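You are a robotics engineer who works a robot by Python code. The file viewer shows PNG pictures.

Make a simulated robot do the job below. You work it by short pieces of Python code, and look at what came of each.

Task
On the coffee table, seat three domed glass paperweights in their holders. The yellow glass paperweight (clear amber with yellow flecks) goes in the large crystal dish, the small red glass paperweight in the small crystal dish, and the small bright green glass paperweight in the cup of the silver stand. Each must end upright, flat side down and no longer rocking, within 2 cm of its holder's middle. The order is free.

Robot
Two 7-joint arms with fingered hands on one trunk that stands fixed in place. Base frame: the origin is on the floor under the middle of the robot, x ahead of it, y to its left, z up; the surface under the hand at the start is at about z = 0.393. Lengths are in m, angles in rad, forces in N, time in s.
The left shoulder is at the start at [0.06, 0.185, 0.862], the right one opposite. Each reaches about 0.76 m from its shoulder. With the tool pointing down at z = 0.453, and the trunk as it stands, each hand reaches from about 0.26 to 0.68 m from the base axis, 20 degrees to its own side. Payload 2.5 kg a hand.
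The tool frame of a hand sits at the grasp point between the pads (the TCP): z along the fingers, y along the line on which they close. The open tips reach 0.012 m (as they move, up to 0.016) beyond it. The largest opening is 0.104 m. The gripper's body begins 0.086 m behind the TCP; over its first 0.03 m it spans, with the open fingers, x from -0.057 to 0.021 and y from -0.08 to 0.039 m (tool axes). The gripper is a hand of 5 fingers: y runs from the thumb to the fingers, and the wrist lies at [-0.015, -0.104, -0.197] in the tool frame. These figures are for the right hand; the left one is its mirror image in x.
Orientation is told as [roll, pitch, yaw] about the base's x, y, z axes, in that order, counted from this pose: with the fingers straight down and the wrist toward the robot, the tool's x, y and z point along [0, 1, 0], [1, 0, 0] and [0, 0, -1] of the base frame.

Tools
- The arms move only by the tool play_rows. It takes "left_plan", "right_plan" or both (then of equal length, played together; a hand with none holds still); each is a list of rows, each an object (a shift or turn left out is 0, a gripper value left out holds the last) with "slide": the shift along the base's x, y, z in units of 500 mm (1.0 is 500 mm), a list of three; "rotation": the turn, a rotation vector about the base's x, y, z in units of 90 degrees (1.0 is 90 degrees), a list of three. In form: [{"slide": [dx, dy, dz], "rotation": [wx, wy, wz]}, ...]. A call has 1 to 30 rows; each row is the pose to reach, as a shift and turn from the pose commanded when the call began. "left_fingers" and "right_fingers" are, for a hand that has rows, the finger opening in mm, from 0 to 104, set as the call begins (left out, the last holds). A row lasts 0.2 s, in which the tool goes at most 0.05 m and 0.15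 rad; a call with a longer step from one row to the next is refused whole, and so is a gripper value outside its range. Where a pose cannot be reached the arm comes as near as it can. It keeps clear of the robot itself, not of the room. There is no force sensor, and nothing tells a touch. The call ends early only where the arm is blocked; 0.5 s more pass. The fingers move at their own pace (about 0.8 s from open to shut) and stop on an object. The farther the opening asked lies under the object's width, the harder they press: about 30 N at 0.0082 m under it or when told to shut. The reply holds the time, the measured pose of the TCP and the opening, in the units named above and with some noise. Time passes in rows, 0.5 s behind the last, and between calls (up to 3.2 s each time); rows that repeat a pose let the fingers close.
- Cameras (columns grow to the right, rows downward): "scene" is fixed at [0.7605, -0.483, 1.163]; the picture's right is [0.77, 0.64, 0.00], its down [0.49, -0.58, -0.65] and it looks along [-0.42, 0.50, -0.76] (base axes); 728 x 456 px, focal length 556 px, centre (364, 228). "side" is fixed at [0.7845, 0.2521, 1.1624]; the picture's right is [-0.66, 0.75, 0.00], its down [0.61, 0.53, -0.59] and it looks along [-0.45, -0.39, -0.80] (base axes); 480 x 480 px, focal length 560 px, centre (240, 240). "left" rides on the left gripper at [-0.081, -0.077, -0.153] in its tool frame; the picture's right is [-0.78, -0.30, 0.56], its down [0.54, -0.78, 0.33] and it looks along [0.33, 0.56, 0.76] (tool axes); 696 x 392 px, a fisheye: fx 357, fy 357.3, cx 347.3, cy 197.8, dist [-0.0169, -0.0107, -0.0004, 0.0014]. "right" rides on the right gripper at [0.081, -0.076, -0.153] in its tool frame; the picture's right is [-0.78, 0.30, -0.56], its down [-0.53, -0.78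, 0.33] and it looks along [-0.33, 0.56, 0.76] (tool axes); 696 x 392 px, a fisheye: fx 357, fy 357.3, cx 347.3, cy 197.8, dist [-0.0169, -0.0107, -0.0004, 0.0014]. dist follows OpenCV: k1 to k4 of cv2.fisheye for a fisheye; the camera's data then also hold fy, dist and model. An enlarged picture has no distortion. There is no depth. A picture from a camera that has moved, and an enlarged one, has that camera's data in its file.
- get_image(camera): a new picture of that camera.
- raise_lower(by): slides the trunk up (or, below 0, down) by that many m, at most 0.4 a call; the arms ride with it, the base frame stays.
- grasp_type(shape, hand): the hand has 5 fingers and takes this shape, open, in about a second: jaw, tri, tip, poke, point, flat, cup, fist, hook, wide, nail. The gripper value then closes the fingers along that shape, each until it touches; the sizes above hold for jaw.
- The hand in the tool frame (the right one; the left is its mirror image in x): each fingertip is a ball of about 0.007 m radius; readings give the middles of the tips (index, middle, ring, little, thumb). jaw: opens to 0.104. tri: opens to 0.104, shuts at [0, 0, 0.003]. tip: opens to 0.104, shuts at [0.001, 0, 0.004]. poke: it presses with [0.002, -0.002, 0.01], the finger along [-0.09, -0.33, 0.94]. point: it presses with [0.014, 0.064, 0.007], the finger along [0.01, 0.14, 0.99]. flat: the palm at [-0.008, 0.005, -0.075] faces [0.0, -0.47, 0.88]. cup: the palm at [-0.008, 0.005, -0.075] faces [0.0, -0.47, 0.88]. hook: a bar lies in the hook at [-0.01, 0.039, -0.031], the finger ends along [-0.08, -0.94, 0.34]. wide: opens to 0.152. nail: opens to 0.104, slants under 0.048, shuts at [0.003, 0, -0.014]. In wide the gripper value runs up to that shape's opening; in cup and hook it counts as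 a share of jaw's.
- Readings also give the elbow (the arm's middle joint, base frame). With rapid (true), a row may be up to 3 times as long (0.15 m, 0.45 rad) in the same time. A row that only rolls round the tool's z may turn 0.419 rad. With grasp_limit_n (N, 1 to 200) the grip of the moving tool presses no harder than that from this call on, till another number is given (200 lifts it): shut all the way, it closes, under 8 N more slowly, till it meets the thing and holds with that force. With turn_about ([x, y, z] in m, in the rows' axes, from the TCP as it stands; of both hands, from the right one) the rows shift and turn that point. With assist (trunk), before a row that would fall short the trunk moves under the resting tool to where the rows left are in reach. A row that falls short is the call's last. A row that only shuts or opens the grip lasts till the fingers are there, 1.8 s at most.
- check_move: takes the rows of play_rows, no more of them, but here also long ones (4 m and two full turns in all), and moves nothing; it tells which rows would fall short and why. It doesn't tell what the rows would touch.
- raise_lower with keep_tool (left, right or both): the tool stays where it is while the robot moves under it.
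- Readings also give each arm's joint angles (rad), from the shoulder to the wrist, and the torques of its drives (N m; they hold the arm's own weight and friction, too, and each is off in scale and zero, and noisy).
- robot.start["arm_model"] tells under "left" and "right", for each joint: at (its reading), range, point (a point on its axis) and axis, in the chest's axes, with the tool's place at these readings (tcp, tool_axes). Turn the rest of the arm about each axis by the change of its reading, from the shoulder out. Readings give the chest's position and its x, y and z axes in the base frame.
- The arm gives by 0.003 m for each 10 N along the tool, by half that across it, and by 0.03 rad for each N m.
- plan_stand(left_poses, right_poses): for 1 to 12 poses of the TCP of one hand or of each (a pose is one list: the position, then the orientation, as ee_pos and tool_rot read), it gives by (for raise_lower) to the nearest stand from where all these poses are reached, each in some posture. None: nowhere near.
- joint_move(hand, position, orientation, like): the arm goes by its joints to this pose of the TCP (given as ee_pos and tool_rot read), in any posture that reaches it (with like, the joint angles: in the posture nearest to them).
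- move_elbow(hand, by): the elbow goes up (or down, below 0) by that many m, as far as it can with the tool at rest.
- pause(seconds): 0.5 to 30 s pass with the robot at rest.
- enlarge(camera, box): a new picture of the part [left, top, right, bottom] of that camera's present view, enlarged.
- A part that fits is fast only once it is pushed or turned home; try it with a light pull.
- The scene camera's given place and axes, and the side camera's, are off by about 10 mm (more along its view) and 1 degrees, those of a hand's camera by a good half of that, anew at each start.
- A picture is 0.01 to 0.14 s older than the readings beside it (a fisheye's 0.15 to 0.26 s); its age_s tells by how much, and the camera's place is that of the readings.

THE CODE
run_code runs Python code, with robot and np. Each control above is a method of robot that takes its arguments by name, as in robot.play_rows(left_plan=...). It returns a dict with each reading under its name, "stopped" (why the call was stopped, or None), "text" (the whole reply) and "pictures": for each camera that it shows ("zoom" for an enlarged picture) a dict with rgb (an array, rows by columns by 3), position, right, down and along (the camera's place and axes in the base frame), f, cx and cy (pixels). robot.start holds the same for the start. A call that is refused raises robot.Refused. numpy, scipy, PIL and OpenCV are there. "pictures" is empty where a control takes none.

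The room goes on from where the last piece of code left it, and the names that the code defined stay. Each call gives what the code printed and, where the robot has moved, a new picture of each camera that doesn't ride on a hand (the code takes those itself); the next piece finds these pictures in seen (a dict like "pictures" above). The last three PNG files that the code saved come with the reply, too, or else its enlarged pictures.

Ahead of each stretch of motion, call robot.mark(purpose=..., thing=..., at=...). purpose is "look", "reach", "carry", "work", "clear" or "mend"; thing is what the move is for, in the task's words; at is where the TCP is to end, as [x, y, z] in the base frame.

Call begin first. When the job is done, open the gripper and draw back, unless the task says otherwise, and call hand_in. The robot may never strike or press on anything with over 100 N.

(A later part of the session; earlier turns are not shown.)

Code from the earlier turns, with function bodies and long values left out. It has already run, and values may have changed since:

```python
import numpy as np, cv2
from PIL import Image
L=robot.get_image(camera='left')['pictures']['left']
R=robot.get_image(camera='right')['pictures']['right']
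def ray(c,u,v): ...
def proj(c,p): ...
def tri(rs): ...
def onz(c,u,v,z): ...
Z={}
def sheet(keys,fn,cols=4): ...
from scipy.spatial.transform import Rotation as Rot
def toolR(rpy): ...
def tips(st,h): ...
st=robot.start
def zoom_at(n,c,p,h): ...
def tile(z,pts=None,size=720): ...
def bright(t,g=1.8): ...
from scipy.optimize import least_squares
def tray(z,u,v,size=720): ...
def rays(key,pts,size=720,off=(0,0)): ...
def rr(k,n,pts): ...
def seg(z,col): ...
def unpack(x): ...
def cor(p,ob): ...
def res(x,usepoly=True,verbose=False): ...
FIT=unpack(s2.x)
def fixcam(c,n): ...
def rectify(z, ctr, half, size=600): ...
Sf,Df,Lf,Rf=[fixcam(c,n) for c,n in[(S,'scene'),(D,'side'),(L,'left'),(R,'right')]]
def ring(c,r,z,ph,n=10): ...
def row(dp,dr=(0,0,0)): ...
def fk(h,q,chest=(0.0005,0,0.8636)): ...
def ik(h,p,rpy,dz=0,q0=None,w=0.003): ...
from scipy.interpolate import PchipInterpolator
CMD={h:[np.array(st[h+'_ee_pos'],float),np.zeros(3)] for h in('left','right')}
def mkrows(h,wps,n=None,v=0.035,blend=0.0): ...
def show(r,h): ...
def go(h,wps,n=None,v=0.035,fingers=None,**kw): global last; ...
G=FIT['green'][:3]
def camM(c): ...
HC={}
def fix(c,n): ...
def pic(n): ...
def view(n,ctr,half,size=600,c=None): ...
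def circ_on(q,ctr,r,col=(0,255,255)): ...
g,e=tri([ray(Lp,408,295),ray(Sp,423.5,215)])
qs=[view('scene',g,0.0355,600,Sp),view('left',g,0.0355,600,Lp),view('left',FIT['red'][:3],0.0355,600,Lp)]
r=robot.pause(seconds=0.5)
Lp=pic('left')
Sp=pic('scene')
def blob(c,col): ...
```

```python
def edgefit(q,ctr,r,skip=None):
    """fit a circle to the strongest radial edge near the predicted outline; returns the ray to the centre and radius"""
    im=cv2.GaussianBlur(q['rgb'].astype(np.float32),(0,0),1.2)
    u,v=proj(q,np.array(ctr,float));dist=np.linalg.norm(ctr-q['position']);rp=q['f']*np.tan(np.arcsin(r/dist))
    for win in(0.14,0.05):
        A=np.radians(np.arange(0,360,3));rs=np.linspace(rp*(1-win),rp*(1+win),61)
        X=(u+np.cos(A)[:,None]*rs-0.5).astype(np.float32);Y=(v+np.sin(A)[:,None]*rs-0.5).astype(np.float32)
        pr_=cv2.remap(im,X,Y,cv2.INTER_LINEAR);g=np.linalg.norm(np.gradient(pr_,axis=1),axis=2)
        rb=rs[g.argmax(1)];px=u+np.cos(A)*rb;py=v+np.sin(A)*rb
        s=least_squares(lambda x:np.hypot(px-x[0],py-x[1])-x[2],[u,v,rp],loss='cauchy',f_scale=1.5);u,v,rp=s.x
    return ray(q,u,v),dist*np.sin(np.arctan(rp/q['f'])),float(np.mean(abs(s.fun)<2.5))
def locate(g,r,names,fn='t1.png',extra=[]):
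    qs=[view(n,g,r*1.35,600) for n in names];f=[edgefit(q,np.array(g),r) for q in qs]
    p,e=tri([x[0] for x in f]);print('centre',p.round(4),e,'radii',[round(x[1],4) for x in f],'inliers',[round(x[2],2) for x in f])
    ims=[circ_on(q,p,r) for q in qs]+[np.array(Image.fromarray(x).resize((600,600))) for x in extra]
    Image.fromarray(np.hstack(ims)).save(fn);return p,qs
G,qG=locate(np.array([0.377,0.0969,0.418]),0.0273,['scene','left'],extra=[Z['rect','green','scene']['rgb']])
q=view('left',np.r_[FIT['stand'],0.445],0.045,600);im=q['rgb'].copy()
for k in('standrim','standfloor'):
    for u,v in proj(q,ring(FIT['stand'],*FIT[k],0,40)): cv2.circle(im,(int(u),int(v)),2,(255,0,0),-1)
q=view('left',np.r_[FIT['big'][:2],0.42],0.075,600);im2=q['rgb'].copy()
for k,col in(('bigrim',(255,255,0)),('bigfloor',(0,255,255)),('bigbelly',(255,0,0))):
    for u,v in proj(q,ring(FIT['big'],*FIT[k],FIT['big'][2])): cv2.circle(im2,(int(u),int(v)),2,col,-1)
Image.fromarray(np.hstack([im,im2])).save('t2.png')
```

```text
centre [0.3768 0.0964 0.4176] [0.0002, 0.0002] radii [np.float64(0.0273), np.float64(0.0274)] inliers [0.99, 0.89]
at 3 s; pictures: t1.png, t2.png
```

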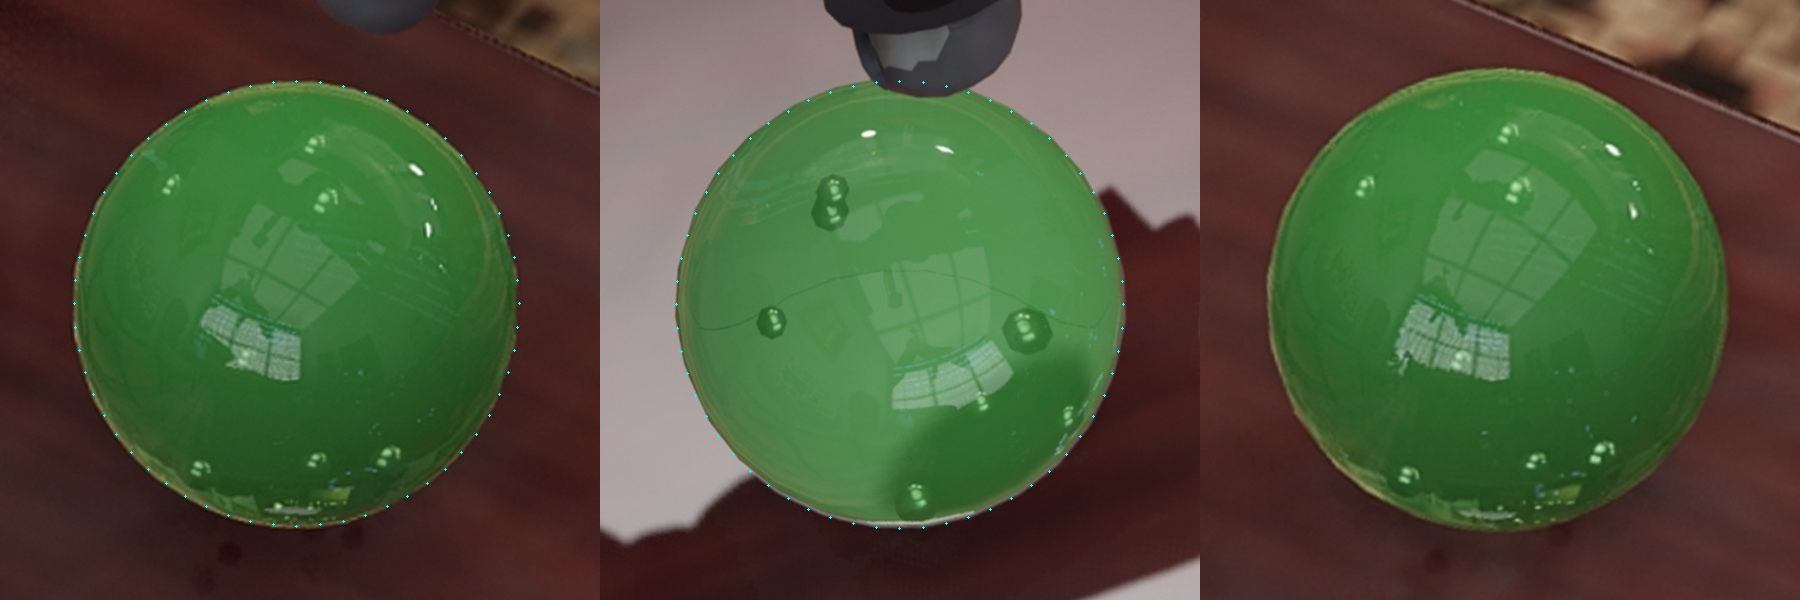

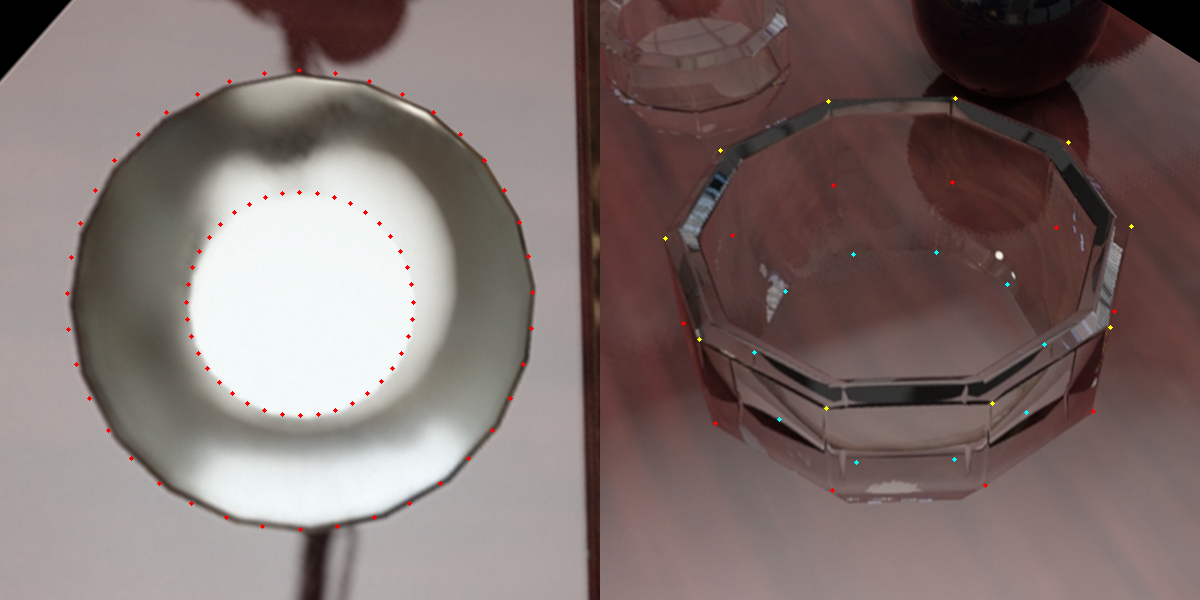

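```python
show(r,'left')
off=np.array(r['left_ee_pos'])-CMD['left'][0];print('offset',off.round(4))
CMD['left'][0]=CMD['left'][0]+0.7*off
robot.mark(purpose='reach',thing='small bright green glass paperweight',at=[0.377,0.096,0.421])
r=go('left',[((G[0]+0.003,G[1]+0.0005,0.463),(0,0,0)),((G[0],G[1],0.4208),(0,0,0))],n=7)
G2,_=locate(G,0.0273,['scene','left'])
```

```text
t 3.2 stopped None | left pos [0.4274, 0.1045, 0.4762] rot [0.001, -0.001, -0.001] w 0.0719 cmd [0.4269 0.1039 0.475 ]
 tips [[-0.009, 0.0438, 0.0037], [0.0096, 0.0432, 0.0044], [0.0247, -0.0069, -0.0545], [0.0365, -0.0084, -0.0621], [0.0003, -0.0434, 0.0026]]
 q [0.098, 0.236, -0.435, 1.951, -0.038, -1.36, 0.496] tau [5.63, 0.05, 0.7, 5.05, -0.28, 0.64, 0.13] elbow [0.1019, 0.2367, 0.5992] chest [0.0005, 0.0, 0.8632]
offset [0.0005 0.0006 0.0012]
t 5.0 stopped None | left pos [0.3774, 0.0957, 0.4204] rot [0.001, -0.001, -0.001] w 0.0719 cmd [0.3768 0.0964 0.4208]
 tips [[-0.009, 0.0438, 0.0037], [0.0096, 0.0432, 0.0044], [0.0247, -0.0069, -0.0545], [0.0365, -0.0084, -0.0621], [0.0003, -0.0434, 0.0026]]
 q [-0.108, 0.251, -0.487, 1.941, -0.175, -1.171, 0.588] tau [3.71, -0.84, 0.11, 4.98, -0.41, 0.71, 0.15] elbow [0.0513, 0.243, 0.6013] chest [0.0005, 0.0, 0.8633]
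centre [0.3773 0.0957 0.4187] [0.0003, 0.0003] radii [np.float64(0.0273), np.float64(0.0274)] inliers [0.86, 0.78]
at 5 s; pictures: scene, side, t1.png
```

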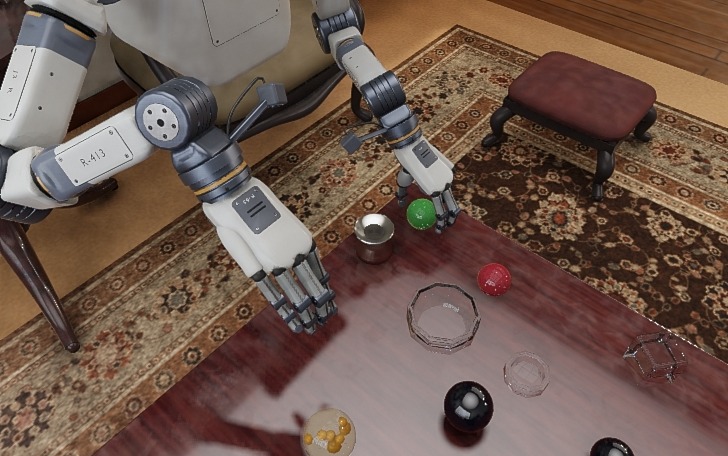

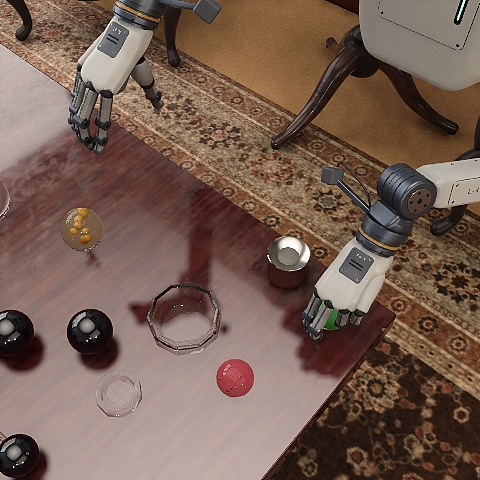

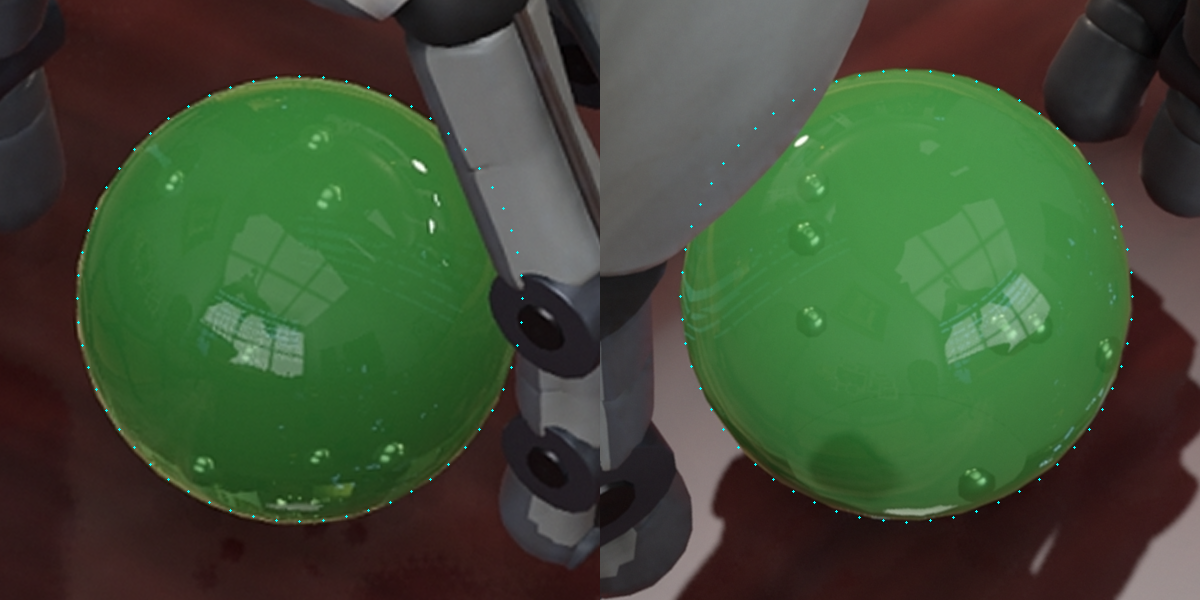

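```python
qb=_
r=robot.play_rows(left_plan=[row((0,0,0))],left_fingers=0,grasp_limit_n=12);show(r,'left')
G3,qa=locate(G2,0.0273,['scene','left'])
print('in hand',toolR(r['left_tool_rot']).T@(G3-np.array(r['left_ee_pos'])))
rg=r
```

```text
t 6.5 stopped None | left pos [0.3788, 0.0956, 0.4182] rot [0.001, 0.0, -0.001] w 0.0458 cmd [0.3768 0.0964 0.4208]
 tips [[-0.0094, 0.029, 0.0031], [0.0074, 0.0286, 0.0046], [0.0253, -0.0068, -0.0578], [0.0355, -0.0082, -0.0637], [-0.0002, -0.0317, 0.003]]
 q [-0.11, 0.251, -0.487, 1.939, -0.175, -1.169, 0.588] tau [4.1, -0.59, 0.35, 5.57, -0.44, 0.81, 0.13] elbow [0.0513, 0.243, 0.6013] chest [0.0005, 0.0, 0.8632]
centre [0.3766 0.096  0.4184] [0.0002, 0.0002] radii [np.float64(0.0273), np.float64(0.0272)] inliers [0.71, 0.62]
in hand [ 0.00040071 -0.0022141  -0.00015103]
at 7 s; pictures: scene, side, t1.png
```

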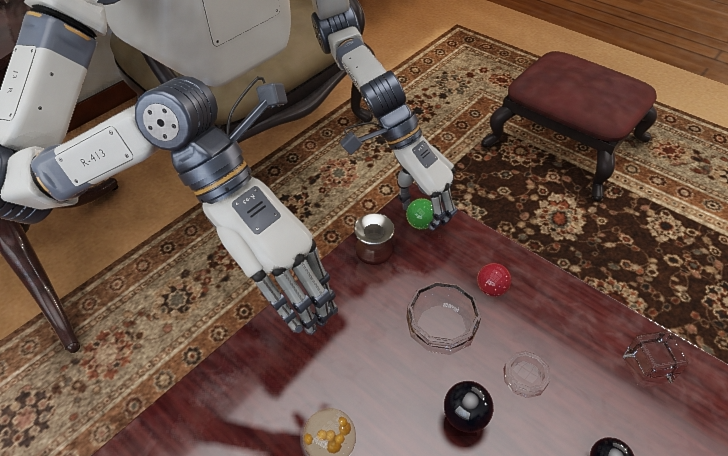

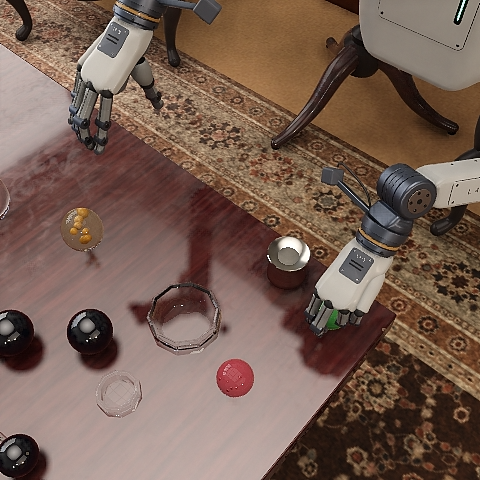

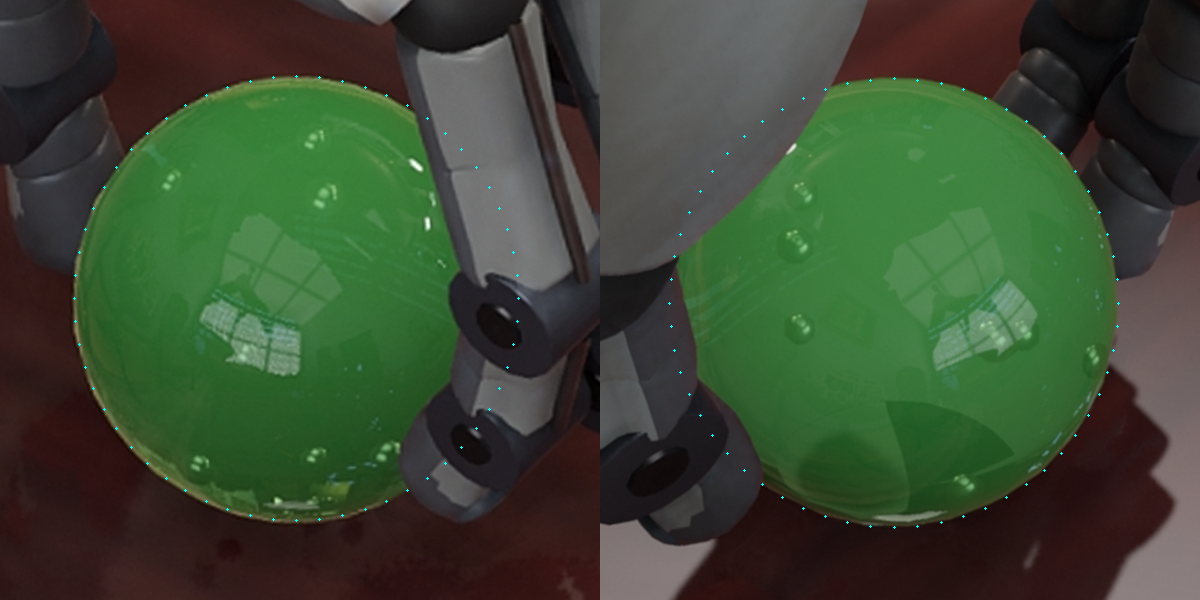

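```python
ST=FIT['stand']
robot.mark(purpose='carry',thing='small bright green glass paperweight',at=[0.353,-0.007,0.469])
r=go('left',[((0.3768,0.094,0.462),(0,0,0)),((0.369,0.058,0.502),(0,0,0)),((0.357,0.008,0.502),(0,0,0)),((ST[0]+0.0015,ST[1],0.483),(0,0,0))],n=12)
g=np.array(r['left_ee_pos'])+[-0.002,0,-0.001]
G4,qa=locate(g,0.0273,['scene','left'])
print('in hand',(toolR(r['left_tool_rot']).T@(G4-np.array(r['left_ee_pos']))).round(4),'stand',ST.round(4))
```

```text
t 9.4 stopped None | left pos [0.3518, -0.0059, 0.4848] rot [0.001, -0.001, -0.001] w 0.0438 cmd [ 0.3534 -0.0066  0.483 ]
 tips [[-0.0087, 0.0271, 0.0032], [0.0087, 0.0291, 0.0043], [0.0249, -0.0035, -0.0664], [0.0375, -0.0048, -0.0717], [-0.0003, -0.0321, 0.0033]]
 q [0.098, 0.129, -0.869, 2.023, -0.333, -1.56, 0.829] tau [4.74, -2.87, 0.49, 5.64, -0.55, 0.77, 0.13] elbow [0.0982, 0.2036, 0.5935] chest [0.0006, 0.0, 0.8637]
centre [ 0.3518 -0.0058  0.483 ] [0.0002, 0.0002] radii [np.float64(0.0271), np.float64(0.027)] inliers [0.57, 0.68]
in hand [ 0.0001 -0.      0.0018] stand [ 0.3519 -0.0066]
at 9 s; pictures: scene, side, t1.png
```

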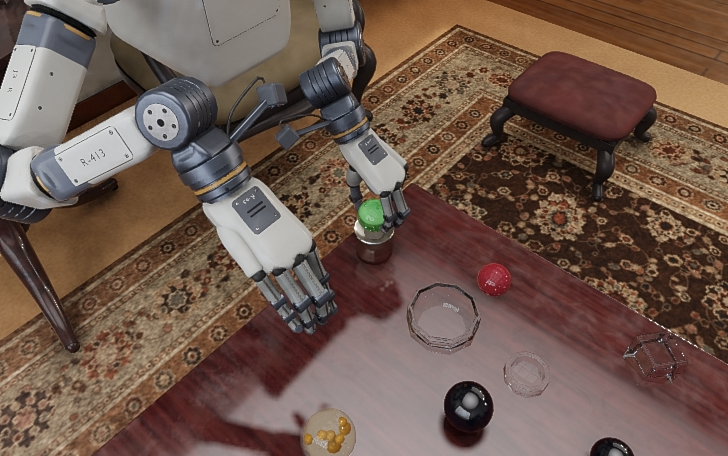

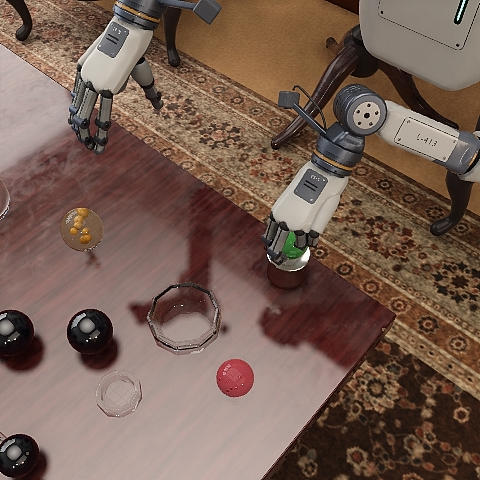

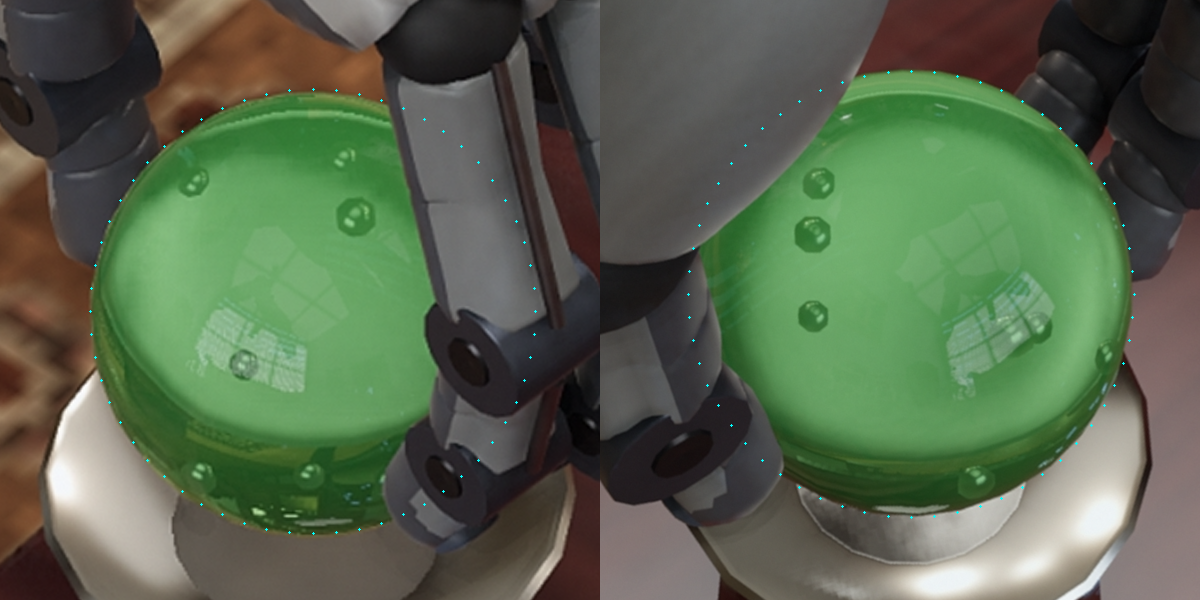

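```python
p=CMD['left'][0]+[0,-0.0005,-0.0158]
r=go('left',[(p,(0,0,0))],n=4)
g=np.array(r['left_ee_pos'])+[0,0,-0.0015]
G5,qa=locate(g,0.0273,['scene','left'])
print('in hand',(toolR(r['left_tool_rot']).T@(G5-np.array(r['left_ee_pos']))).round(4))
```

```text
t 10.4 stopped None | left pos [0.3526, -0.008, 0.4689] rot [0.001, -0.003, 0.0] w 0.0438 cmd [ 0.3534 -0.0071  0.4672]
 tips [[-0.0085, 0.0277, 0.0043], [0.0084, 0.0275, 0.0035], [0.0249, -0.0035, -0.0664], [0.0375, -0.0048, -0.0717], [-0.0003, -0.0321, 0.0033]]
 q [0.082, 0.138, -0.873, 1.983, -0.342, -1.508, 0.852] tau [3.89, -2.24, 0.11, 4.21, -0.56, 0.6, 0.19] elbow [0.0923, 0.2106, 0.5949] chest [0.0005, 0.0, 0.8638]
centre [ 0.3515 -0.0064  0.468 ] [0.0005, 0.0005] radii [np.float64(0.0276), np.float64(0.0273)] inliers [0.42, 0.62]
in hand [ 0.0016 -0.0011  0.0009]
at 10 s; pictures: scene, side, t1.png
```

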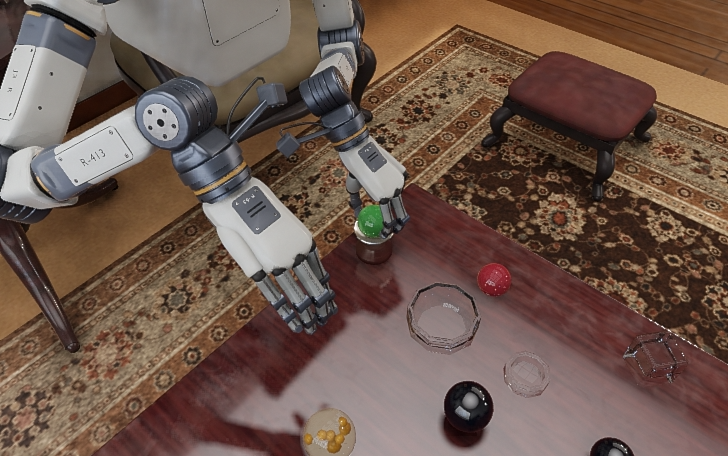

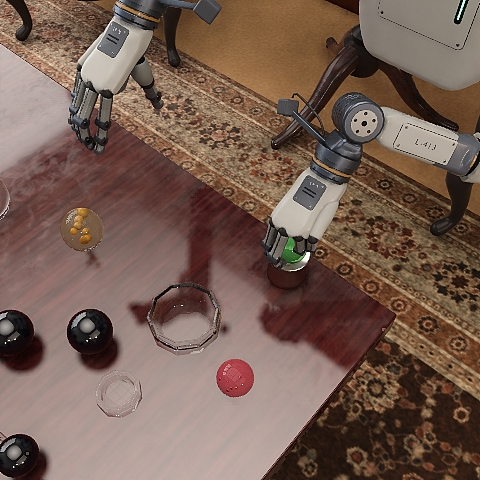

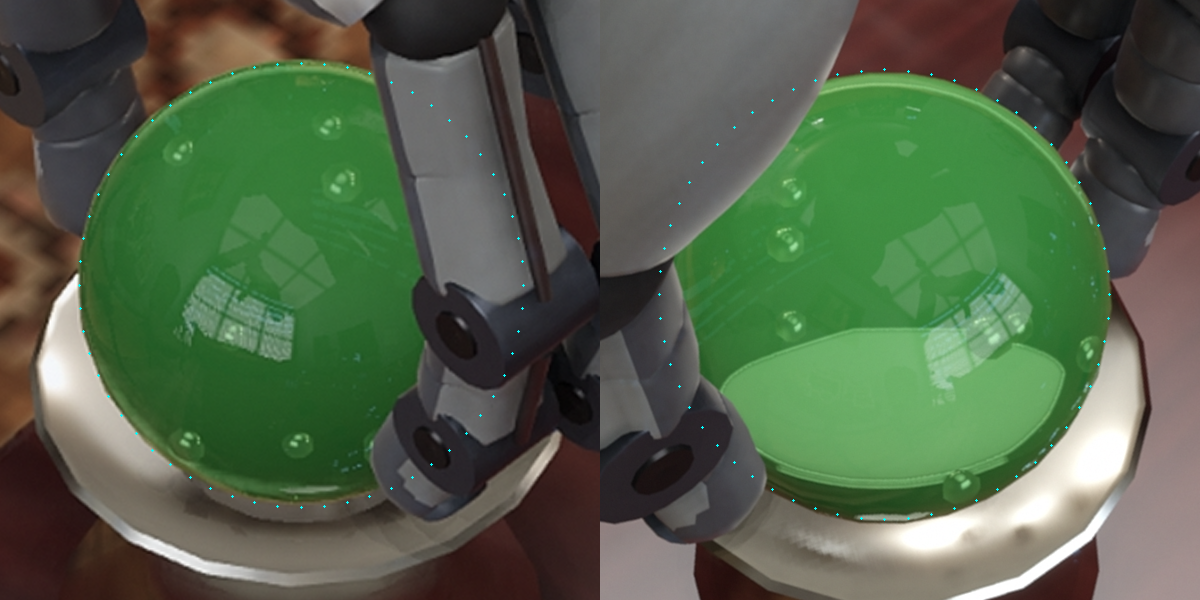

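```python
robot.mark(purpose='clear',thing='small bright green glass paperweight',at=[0.37,0.26,0.615])
r=robot.play_rows(left_plan=[row((0,0,0))],left_fingers=76);show(r,'left')
p=CMD['left'][0]
r=go('left',[((p[0],p[1]+0.002,0.53),(0,0,0)),((0.357,0.07,0.585),(0,0,0)),((0.37,0.26,0.615),(0,0,0))],n=13)
G6,qa=locate(np.r_[ST,0.468],0.0273,['scene','side'],extra=[Z['rect','green','side']['rgb']])
```

```text
t 11.9 stopped None | left pos [0.3517, -0.0061, 0.468] rot [0.001, -0.001, 0.0] w 0.0773 cmd [ 0.3534 -0.0071  0.4672]
 tips [[-0.0085, 0.0454, 0.0032], [0.009, 0.0446, 0.004], [0.0254, -0.0057, -0.0561], [0.0366, -0.0076, -0.0614], [0.0002, -0.046, 0.0028]]
 q [0.08, 0.138, -0.873, 1.979, -0.342, -1.504, 0.852] tau [4.62, -2.84, 0.11, 4.95, -0.5, 0.51, 0.1] elbow [0.0923, 0.2106, 0.5949] chest [0.0005, 0.0, 0.8637]
t 15.0 stopped None | left pos [0.3699, 0.2604, 0.616] rot [-0.001, -0.001, -0.001] w 0.0774 cmd [0.37  0.26  0.615]
 tips [[-0.0085, 0.0454, 0.0032], [0.009, 0.0446, 0.004], [0.0251, -0.0061, -0.0547], [0.0366, -0.0076, -0.0614], [0.0002, -0.046, 0.0028]]
 q [-0.002, 0.613, 0.22, 2.398, 0.627, -1.719, 0.311] tau [3.94, 3.94, 2.05, 3.4, -0.26, 0.81, 0.05] elbow [0.0779, 0.343, 0.6438] chest [0.0005, 0.0, 0.864]
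centre [ 0.3511 -0.0062  0.4675] [0.0005, 0.0005] radii [np.float64(0.027), np.float64(0.0264)] inliers [0.6, 0.58]
at 15 s; pictures: scene, side, t1.png
```

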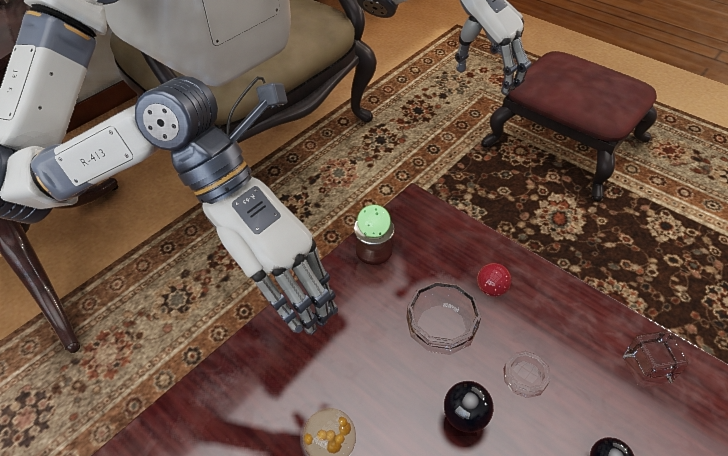

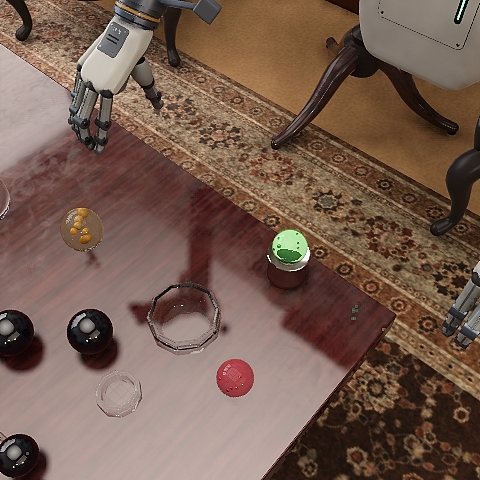

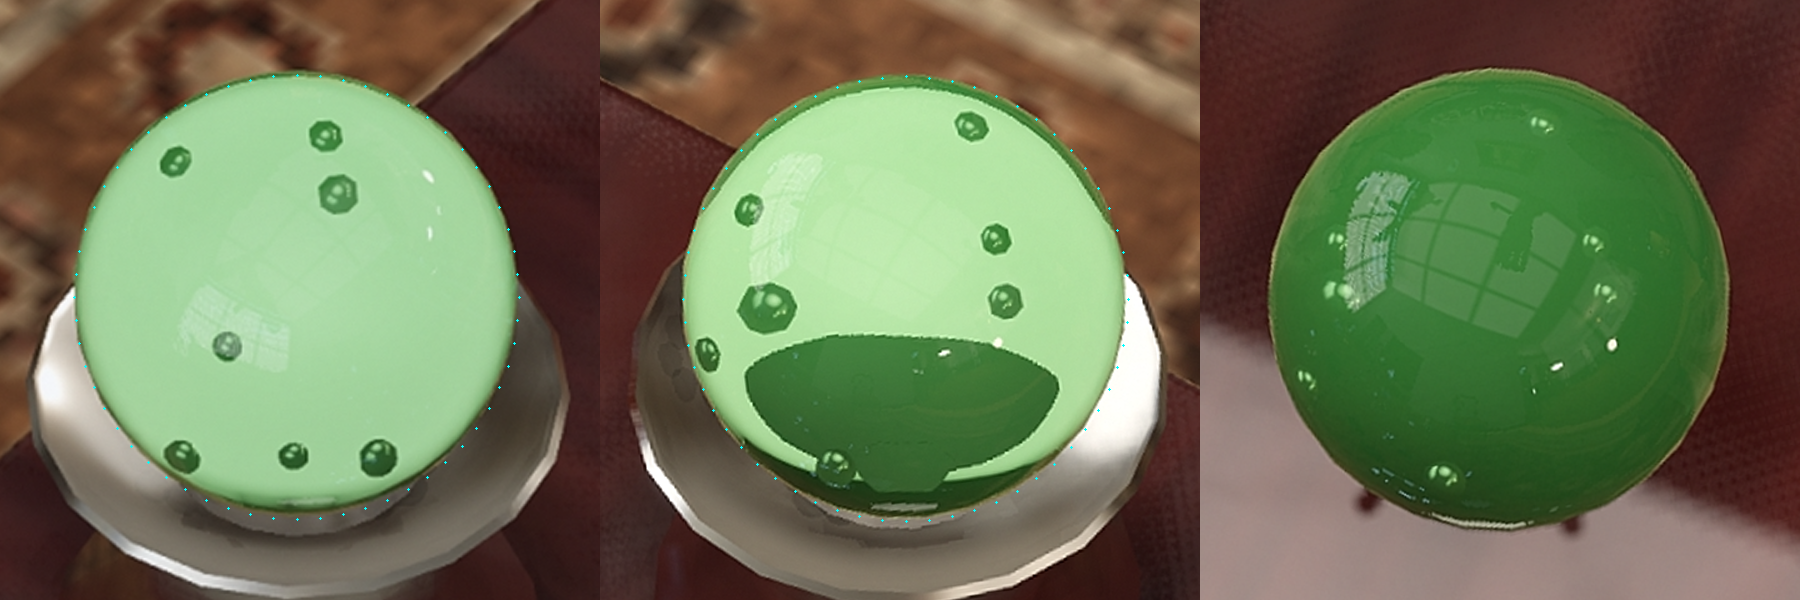

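```python
def ell_outline(q,c,a,cz,A):
    # radial distance (px) of the outline of an upright ellipsoid, and its centre in the picture
    Sx=np.array([a,a,cz]);o=(q['position']-c)/Sx;d=np.linalg.norm(o);w=o/d
    e1=np.cross(w,[0,0,1.]);e1/=np.linalg.norm(e1);e2=np.cross(w,e1)
    t=np.linspace(0,2*np.pi,360,endpoint=False)
    P=c+(w/d+np.sqrt(1-1/d**2)*(np.cos(t)[:,None]*e1+np.sin(t)[:,None]*e2))*Sx
    return proj(q,P)
def ell_fit(qs,x0,fixshape=False):
    x=np.array(x0,float)
    for win in(16,7):
        E=[]
        for q in qs:
            im=cv2.GaussianBlur(q['rgb'].astype(np.float32),(0,0),1.0)
            uv=ell_outline(q,x[:3],x[3],x[4],None)[::3];c=uv.mean(0);n=(uv-c)/np.linalg.norm(uv-c,axis=1)[:,None]
            s=np.linspace(-win,win,2*win*2+1);P=uv[:,None]+s[None,:,None]*n[:,None]-0.5
            pr_=cv2.remap(im,P[...,0].astype(np.float32),P[...,1].astype(np.float32),cv2.INTER_LINEAR)
            g=np.linalg.norm(np.gradient(pr_,axis=1),axis=2);ok=pr_.sum(2).min(1)>5
            pts=(uv+s[g.argmax(1)][:,None]*n)[ok];E.append(np.array([ray(q,*p_)[1] for p_ in pts]))
        def f(y):
            y=np.r_[y,x[3:]] if fixshape else y
            Sx=np.array([y[3],y[3],y[4]]);out=[]
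            for q,d in zip(qs,E):
                o=(q['position']-y[:3])/Sx;dd=d/Sx;dd/=np.linalg.norm(dd,axis=1)[:,None]
                out.append((np.linalg.norm(np.cross(o,dd),axis=1)-1)*y[3])
            return np.concatenate(out)
        s=least_squares(f,x[:3] if fixshape else x,loss='cauchy',f_scale=0.0002,x_scale=0.001);x[:len(s.x)]=s.x
    ims=[]
    for q in qs:
        im=q['rgb'].copy()
        for u,v in ell_outline(q,x[:3],x[3],x[4],None)[::6]: cv2.circle(im,(int(u),int(v)),1,(0,255,255),-1)
        ims.append(im)
    Image.fromarray(np.hstack(ims)).save('t1.png');print('ellipsoid',x.round(4),'inliers',np.mean(abs(s.fun)<0.0004).round(2));return x
Y0=FIT['yellow'][:3].copy();Y0[2]=0.4305
qY=[view(n,Y0,0.047,480) for n in('scene','side','right')]+[Z['rect','yellow','left']]
YE=ell_fit(qY,np.r_[Y0,0.034,0.040])
```

```text
ellipsoid [ 0.5253 -0.3035  0.431   0.0343  0.0379] inliers 0.62
at 15 s; pictures: t1.png
```

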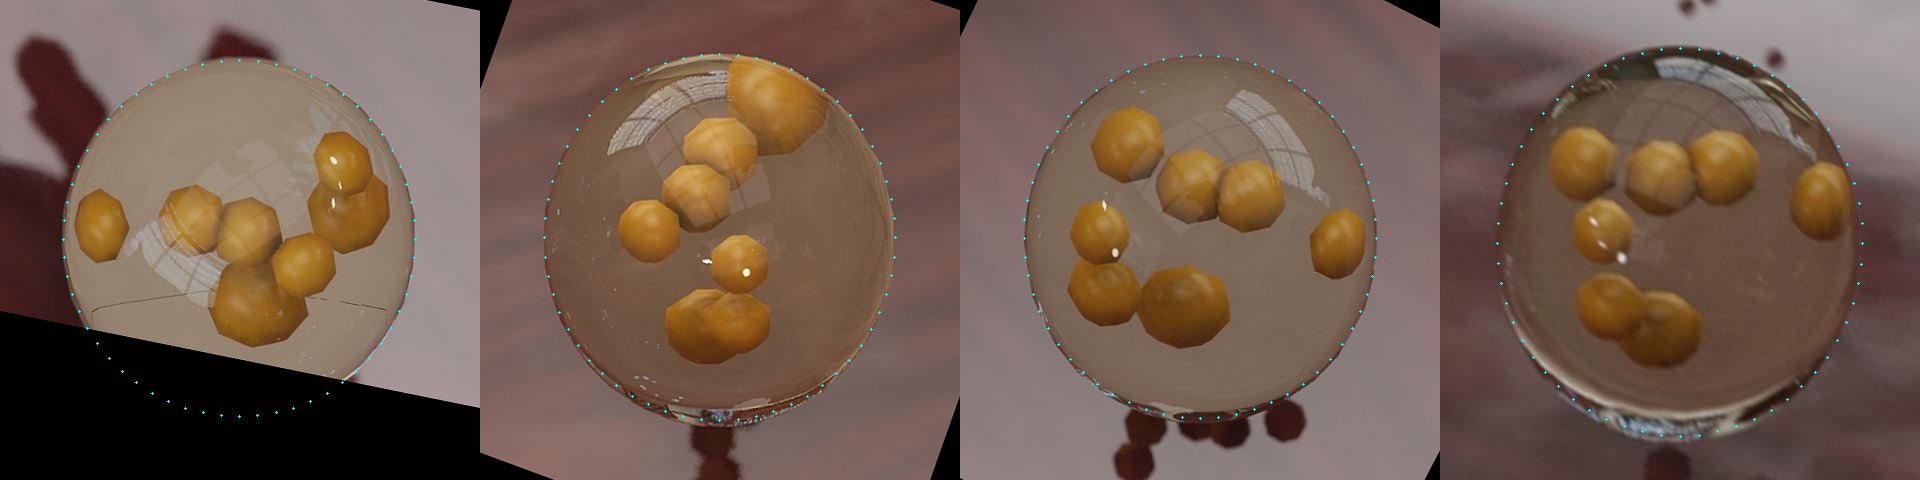

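```python
a=robot.enlarge(camera='scene',box=[0,0,400,380])
b=robot.enlarge(camera='side',box=[220,0,480,260])
for nm,c,uv in(('scene leg foot',Sf,(73,347)),('scene chair foot',Sf,(365,118)),('side foot L',Df,(275,145)),('side foot R',Df,(457,130)),('side chair foot',Df,(437,230)),('side foot up',Df,(330,42)),('side other',Df,(175,62))):
    print(nm,onz(c,*uv,0.01).round(2))
for z in(0.2,0.3,0.4,0.5,0.6): print(z,'hub',onz(Df,358,55,z).round(2),'seat',onz(Sf,300,90,z).round(2),'chest low',onz(Df,440,88,z).round(2),onz(Sf,230,85,z).round(2))
```

```text
scene leg foot [-0.2  -0.44  0.01]
scene chair foot [-0.23  0.64  0.01]
side foot L [-0.2  -0.44  0.01]
side foot R [-0.6  -0.06  0.01]
side chair foot [-0.22  0.08  0.01]
side foot up [-0.72 -0.61  0.01]
side other [-0.29 -0.94  0.01]
0.2 hub [-0.47 -0.37  0.2 ] seat [-0.3   0.43  0.2 ] chest low [-0.5  -0.12  0.2 ] [-0.47  0.32  0.2 ]
0.3 hub [-0.34 -0.31  0.3 ] seat [-0.19  0.34  0.3 ] chest low [-0.36 -0.08  0.3 ] [-0.35  0.24  0.3 ]
0.4 hub [-0.21 -0.24  0.4 ] seat [-0.08  0.24  0.4 ] chest low [-0.23 -0.04  0.4 ] [-0.22  0.15  0.4 ]
0.5 hub [-0.08 -0.18  0.5 ] seat [0.03 0.15 0.5 ] chest low [-0.1 -0.   0.5] [-0.09  0.07  0.5 ]
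0.6 hub [ 0.05 -0.11  0.6 ] seat [0.14 0.05 0.6 ] chest low [0.03 0.04 0.6 ] [ 0.04 -0.01  0.6 ]
at 15 s; pictures: 138_zoom.png, 139_zoom.png
```

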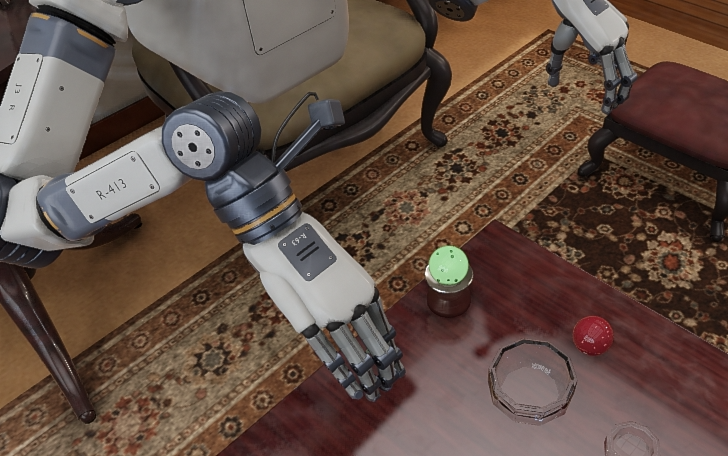

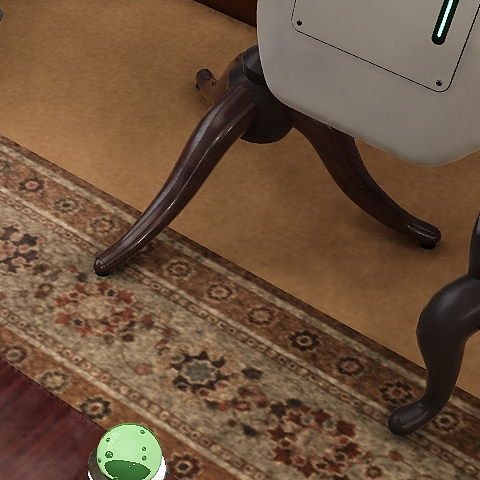

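```python
Y=np.array([0.5253,-0.3035,0.430])
robot.mark(purpose='reach',thing='yellow glass paperweight',at=[0.525,-0.3035,0.445])
r=robot.grasp_type(shape='tri',hand='right')
r=robot.raise_lower(by=-0.13)
print(r['text'])
for h in('left','right'): CMD[h][0]=np.array(r[h+'_ee_pos'],float)
assert r['stopped'] is None
r=go('right',[((Y[0],Y[1],0.492),(0,0,0))],n=6,fingers=88)
qY=[view(n,Y,0.05,480) for n in('scene','side','right')]
YE2=ell_fit(qY,np.r_[Y,0.0343,0.040],True)
```

```text
clock: 18.1
left_ee_pos: [0.3708, 0.2607, 0.4873]
left_tool_rot: [0.001, -0.001, 0.0]
left_width: 0.0774
left_shape: tri
left_fingertips: [[-0.0085, 0.0454, 0.0032], [0.009, 0.0446, 0.004], [0.0251, -0.0061, -0.0547], [0.0366, -0.0076, -0.0614], [0.0002, -0.046, 0.0028]]
left_joint angles: [0.0, 0.616, 0.22, 2.4, 0.628, -1.723, 0.314]
left_joint torques: [3.92, 3.28, 1.51, 2.8, -0.25, 0.81, 0.08]
left_elbow: [0.0774, 0.3412, 0.5166]
right_ee_pos: [0.4317, -0.2504, 0.4982]
right_tool_rot: [0.0, 0.0, 0.0]
right_width: 0.1022
right_shape: tri
right_fingertips: [[0.0093, 0.0574, 0.0025], [-0.0091, 0.0587, 0.004], [-0.0248, -0.0063, -0.0559], [-0.0358, -0.0076, -0.0606], [0.0, -0.0599, 0.0014]]
right_joint angles: [0.326, 0.904, -0.185, 2.18, 0.742, -1.541, 0.574]
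right_joint torques: [5.63, 4.29, 3.55, 1.2, -0.49, 0.72, -0.02]
right_elbow: [0.1331, -0.3972, 0.5757]
trunk travel left (down, up): [-0.127, 0.813]
chest position: [-0.0004, 0.0001, 0.7334]
chest axes: [[1.0, 0.0, 0.0], [0.0, 1.0, 0.0], [0.0, 0.0, 1.0]]
t 19.7 stopped None | right pos [0.5253, -0.3029, 0.4916] rot [0.0, 0.002, 0.002] w 0.089 cmd [ 0.5253 -0.3035  0.492 ]
 tips [[0.0099, 0.0517, 0.0041], [-0.0089, 0.0511, 0.0043], [-0.0248, -0.0063, -0.0559], [-0.036, -0.0082, -0.0622], [-0.0002, -0.0517, 0.0032]]
 q [0.616, 0.801, -0.297, 1.662, 0.759, -1.396, 0.274] tau [8.61, 3.92, 3.51, 1.94, -0.28, 0.77, 0.03] elbow [0.1867, -0.377, 0.5869] chest [-0.0004, 0.0001, 0.7333]
ellipsoid [ 0.5255 -0.3033  0.4298  0.0343  0.04  ] inliers 0.45
at 20 s; pictures: scene, side, t1.png
```

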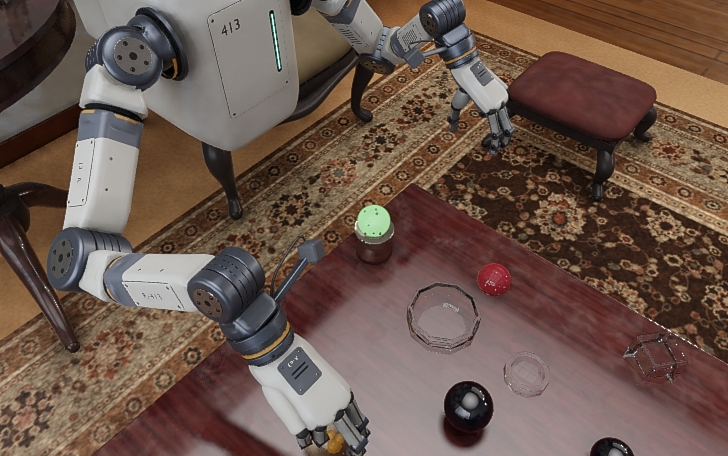

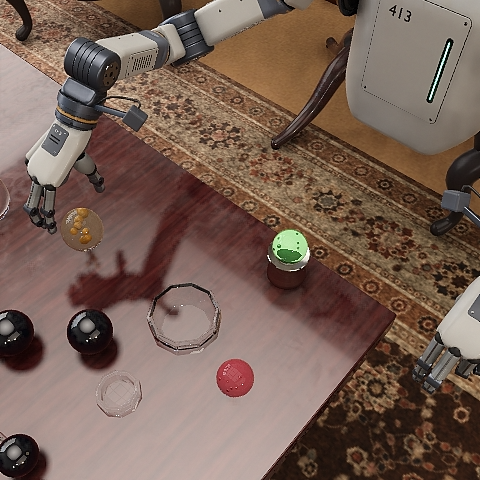

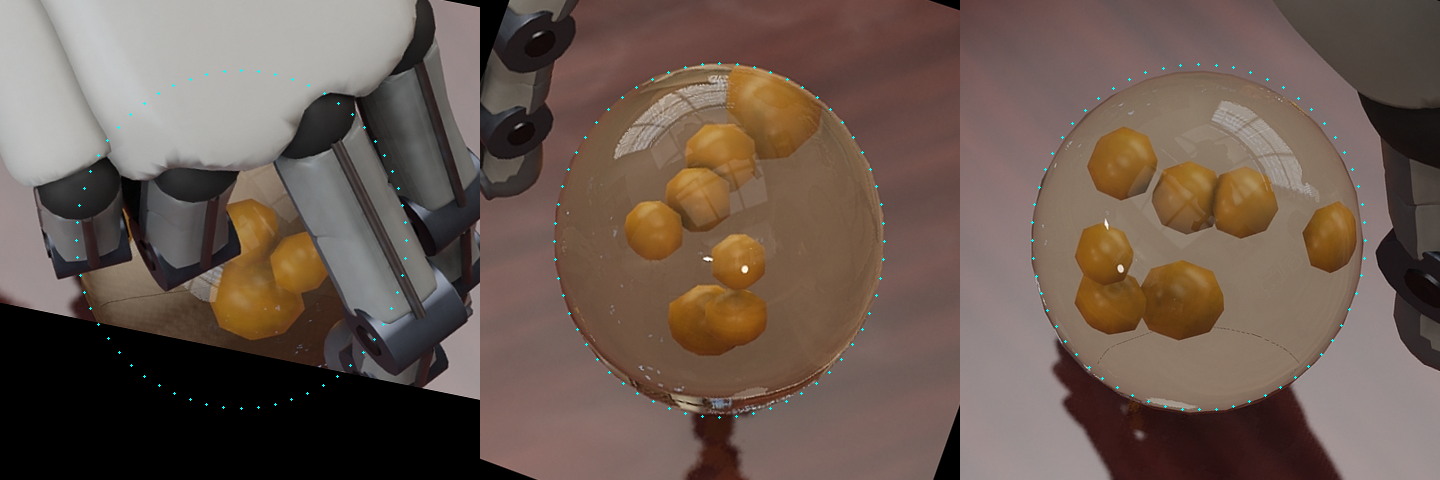

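```python
r=go('right',[((Y[0]+0.0007,Y[1],0.4448),(0,0,0))],n=5)
qY=[view(n,Y,0.05,480) for n in('side','right')]
YE2=ell_fit(qY,np.r_[Y,0.0343,0.040],True)
before=np.array(Image.open('t1.png'))
if np.linalg.norm(YE2[:2]-Y[:2])<0.003:
    r=robot.play_rows(right_plan=[row((0,0,0))],right_fingers=0,grasp_limit_n=20);show(r,'right')
    qY2=[view(n,Y,0.05,480) for n in('side','right')]
    YE3=ell_fit(qY2,np.r_[Y,0.0343,0.040],True)
    Image.fromarray(np.vstack([before,np.array(Image.open('t1.png'))])).save('t1.png')
    print('in hand',(toolR(r['right_tool_rot']).T@(YE3[:3]-np.array(r['right_ee_pos']))).round(4))
```

```text
t 20.9 stopped None | right pos [0.5248, -0.3017, 0.4433] rot [0.0, 0.002, 0.0] w 0.0892 cmd [ 0.526  -0.3035  0.4448]
 tips [[0.0099, 0.0517, 0.0041], [-0.0089, 0.0511, 0.0043], [-0.0248, -0.0063, -0.0559], [-0.036, -0.0082, -0.0622], [-0.0002, -0.0517, 0.0032]]
 q [0.525, 0.771, -0.314, 1.613, 0.709, -1.269, 0.265] tau [7.96, 4.5, 3.62, 2.37, -0.26, 0.8, 0.08] elbow [0.1784, -0.3698, 0.5698] chest [-0.0004, 0.0001, 0.7333]
ellipsoid [ 0.5249 -0.3046  0.4285  0.0343  0.04  ] inliers 0.43
t 23.4 stopped None | right pos [0.525, -0.3004, 0.4444] rot [0.0, 0.0, 0.002] w 0.0541 cmd [ 0.526  -0.3035  0.4448]
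 tips [[0.0085, 0.0353, 0.0041], [-0.0094, 0.0349, 0.0038], [-0.0248, -0.0073, -0.0601], [-0.0365, -0.0076, -0.0657], [-0.0002, -0.0342, 0.0028]]
 q [0.525, 0.773, -0.312, 1.616, 0.71, -1.271, 0.265] tau [7.66, 4.54, 3.29, 1.91, -0.21, 0.68, 0.0] elbow [0.1784, -0.3698, 0.5698] chest [-0.0004, 0.0001, 0.7333]
ellipsoid [ 0.5252 -0.3038  0.4293  0.0343  0.04  ] inliers 0.39
in hand [-0.0034  0.0002  0.0151]
at 23 s; pictures: scene, side, t1.png
```

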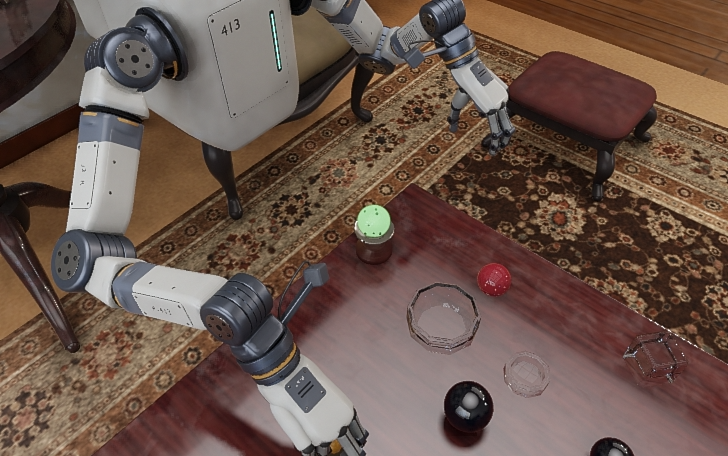

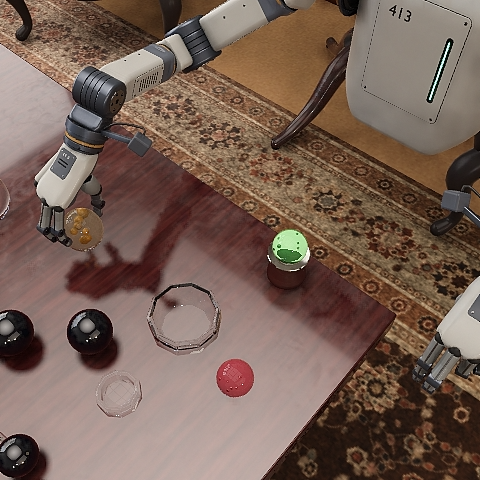

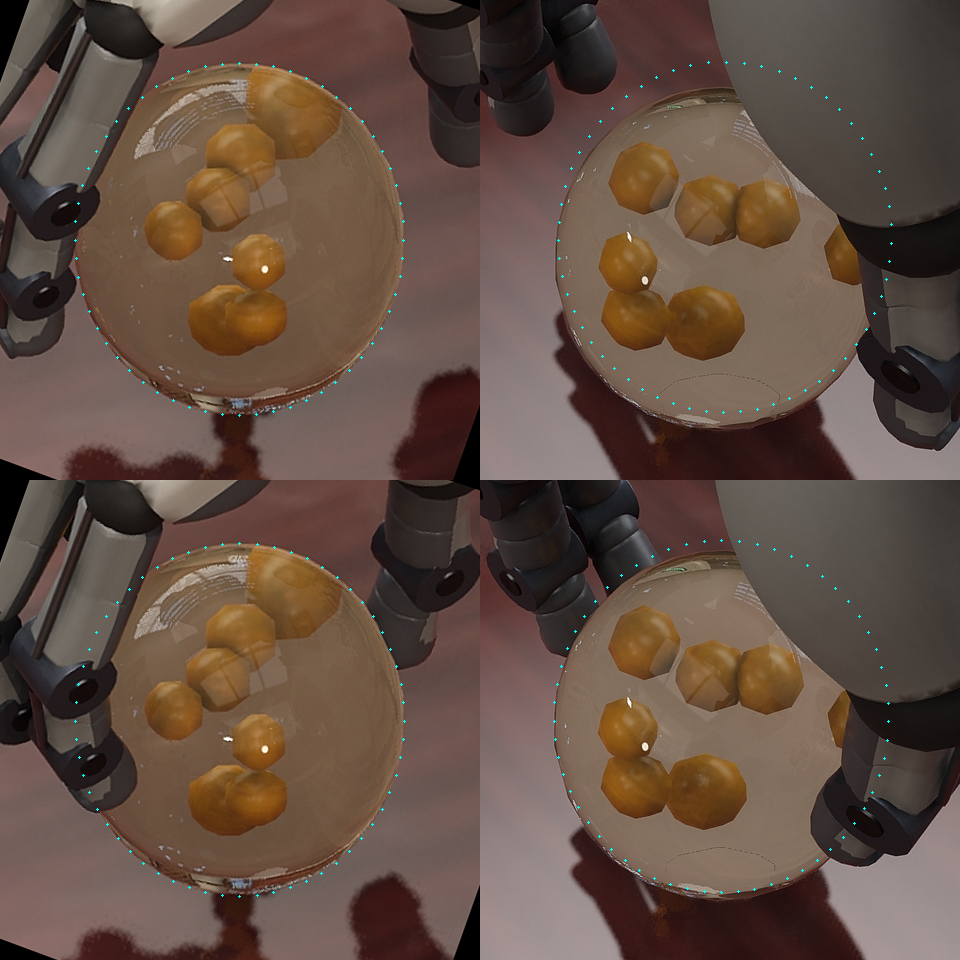

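```python
rgY=r;BG=FIT['big'][:2]
robot.mark(purpose='carry',thing='yellow glass paperweight',at=[0.532,-0.059,0.454])
r=go('right',[(CMD['right'][0]+[0,0,0.016],(0,0,0))],n=3)
g=Y+[0,0,0.015]
qY3=[view(n,g,0.05,480) for n in('side','right')]
YE4=ell_fit(qY3,np.r_[g,0.0343,0.040],True)
print('in hand',(toolR(r['right_tool_rot']).T@(YE4[:3]-np.array(r['right_ee_pos']))).round(4))
```

```text
t 24.5 stopped None | right pos [0.5244, -0.303, 0.4587] rot [0.0, 0.002, 0.0] w 0.0416 cmd [ 0.526  -0.3035  0.4608]
 tips [[0.009, 0.0285, 0.0041], [-0.0082, 0.0299, 0.0036], [-0.0254, -0.0046, -0.0652], [-0.037, -0.0066, -0.0699], [-0.0002, -0.0299, 0.0032]]
 q [0.548, 0.785, -0.304, 1.639, 0.726, -1.312, 0.272] tau [10.23, 4.47, 4.57, 2.93, -0.3, 1.11, 0.07] elbow [0.1789, -0.3717, 0.5772] chest [-0.0002, -0.0, 0.7333]
ellipsoid [ 0.5248 -0.3018  0.4459  0.0343  0.04  ] inliers 0.25
in hand [0.0012 0.0004 0.0128]
at 25 s; pictures: scene, side, t1.png
```

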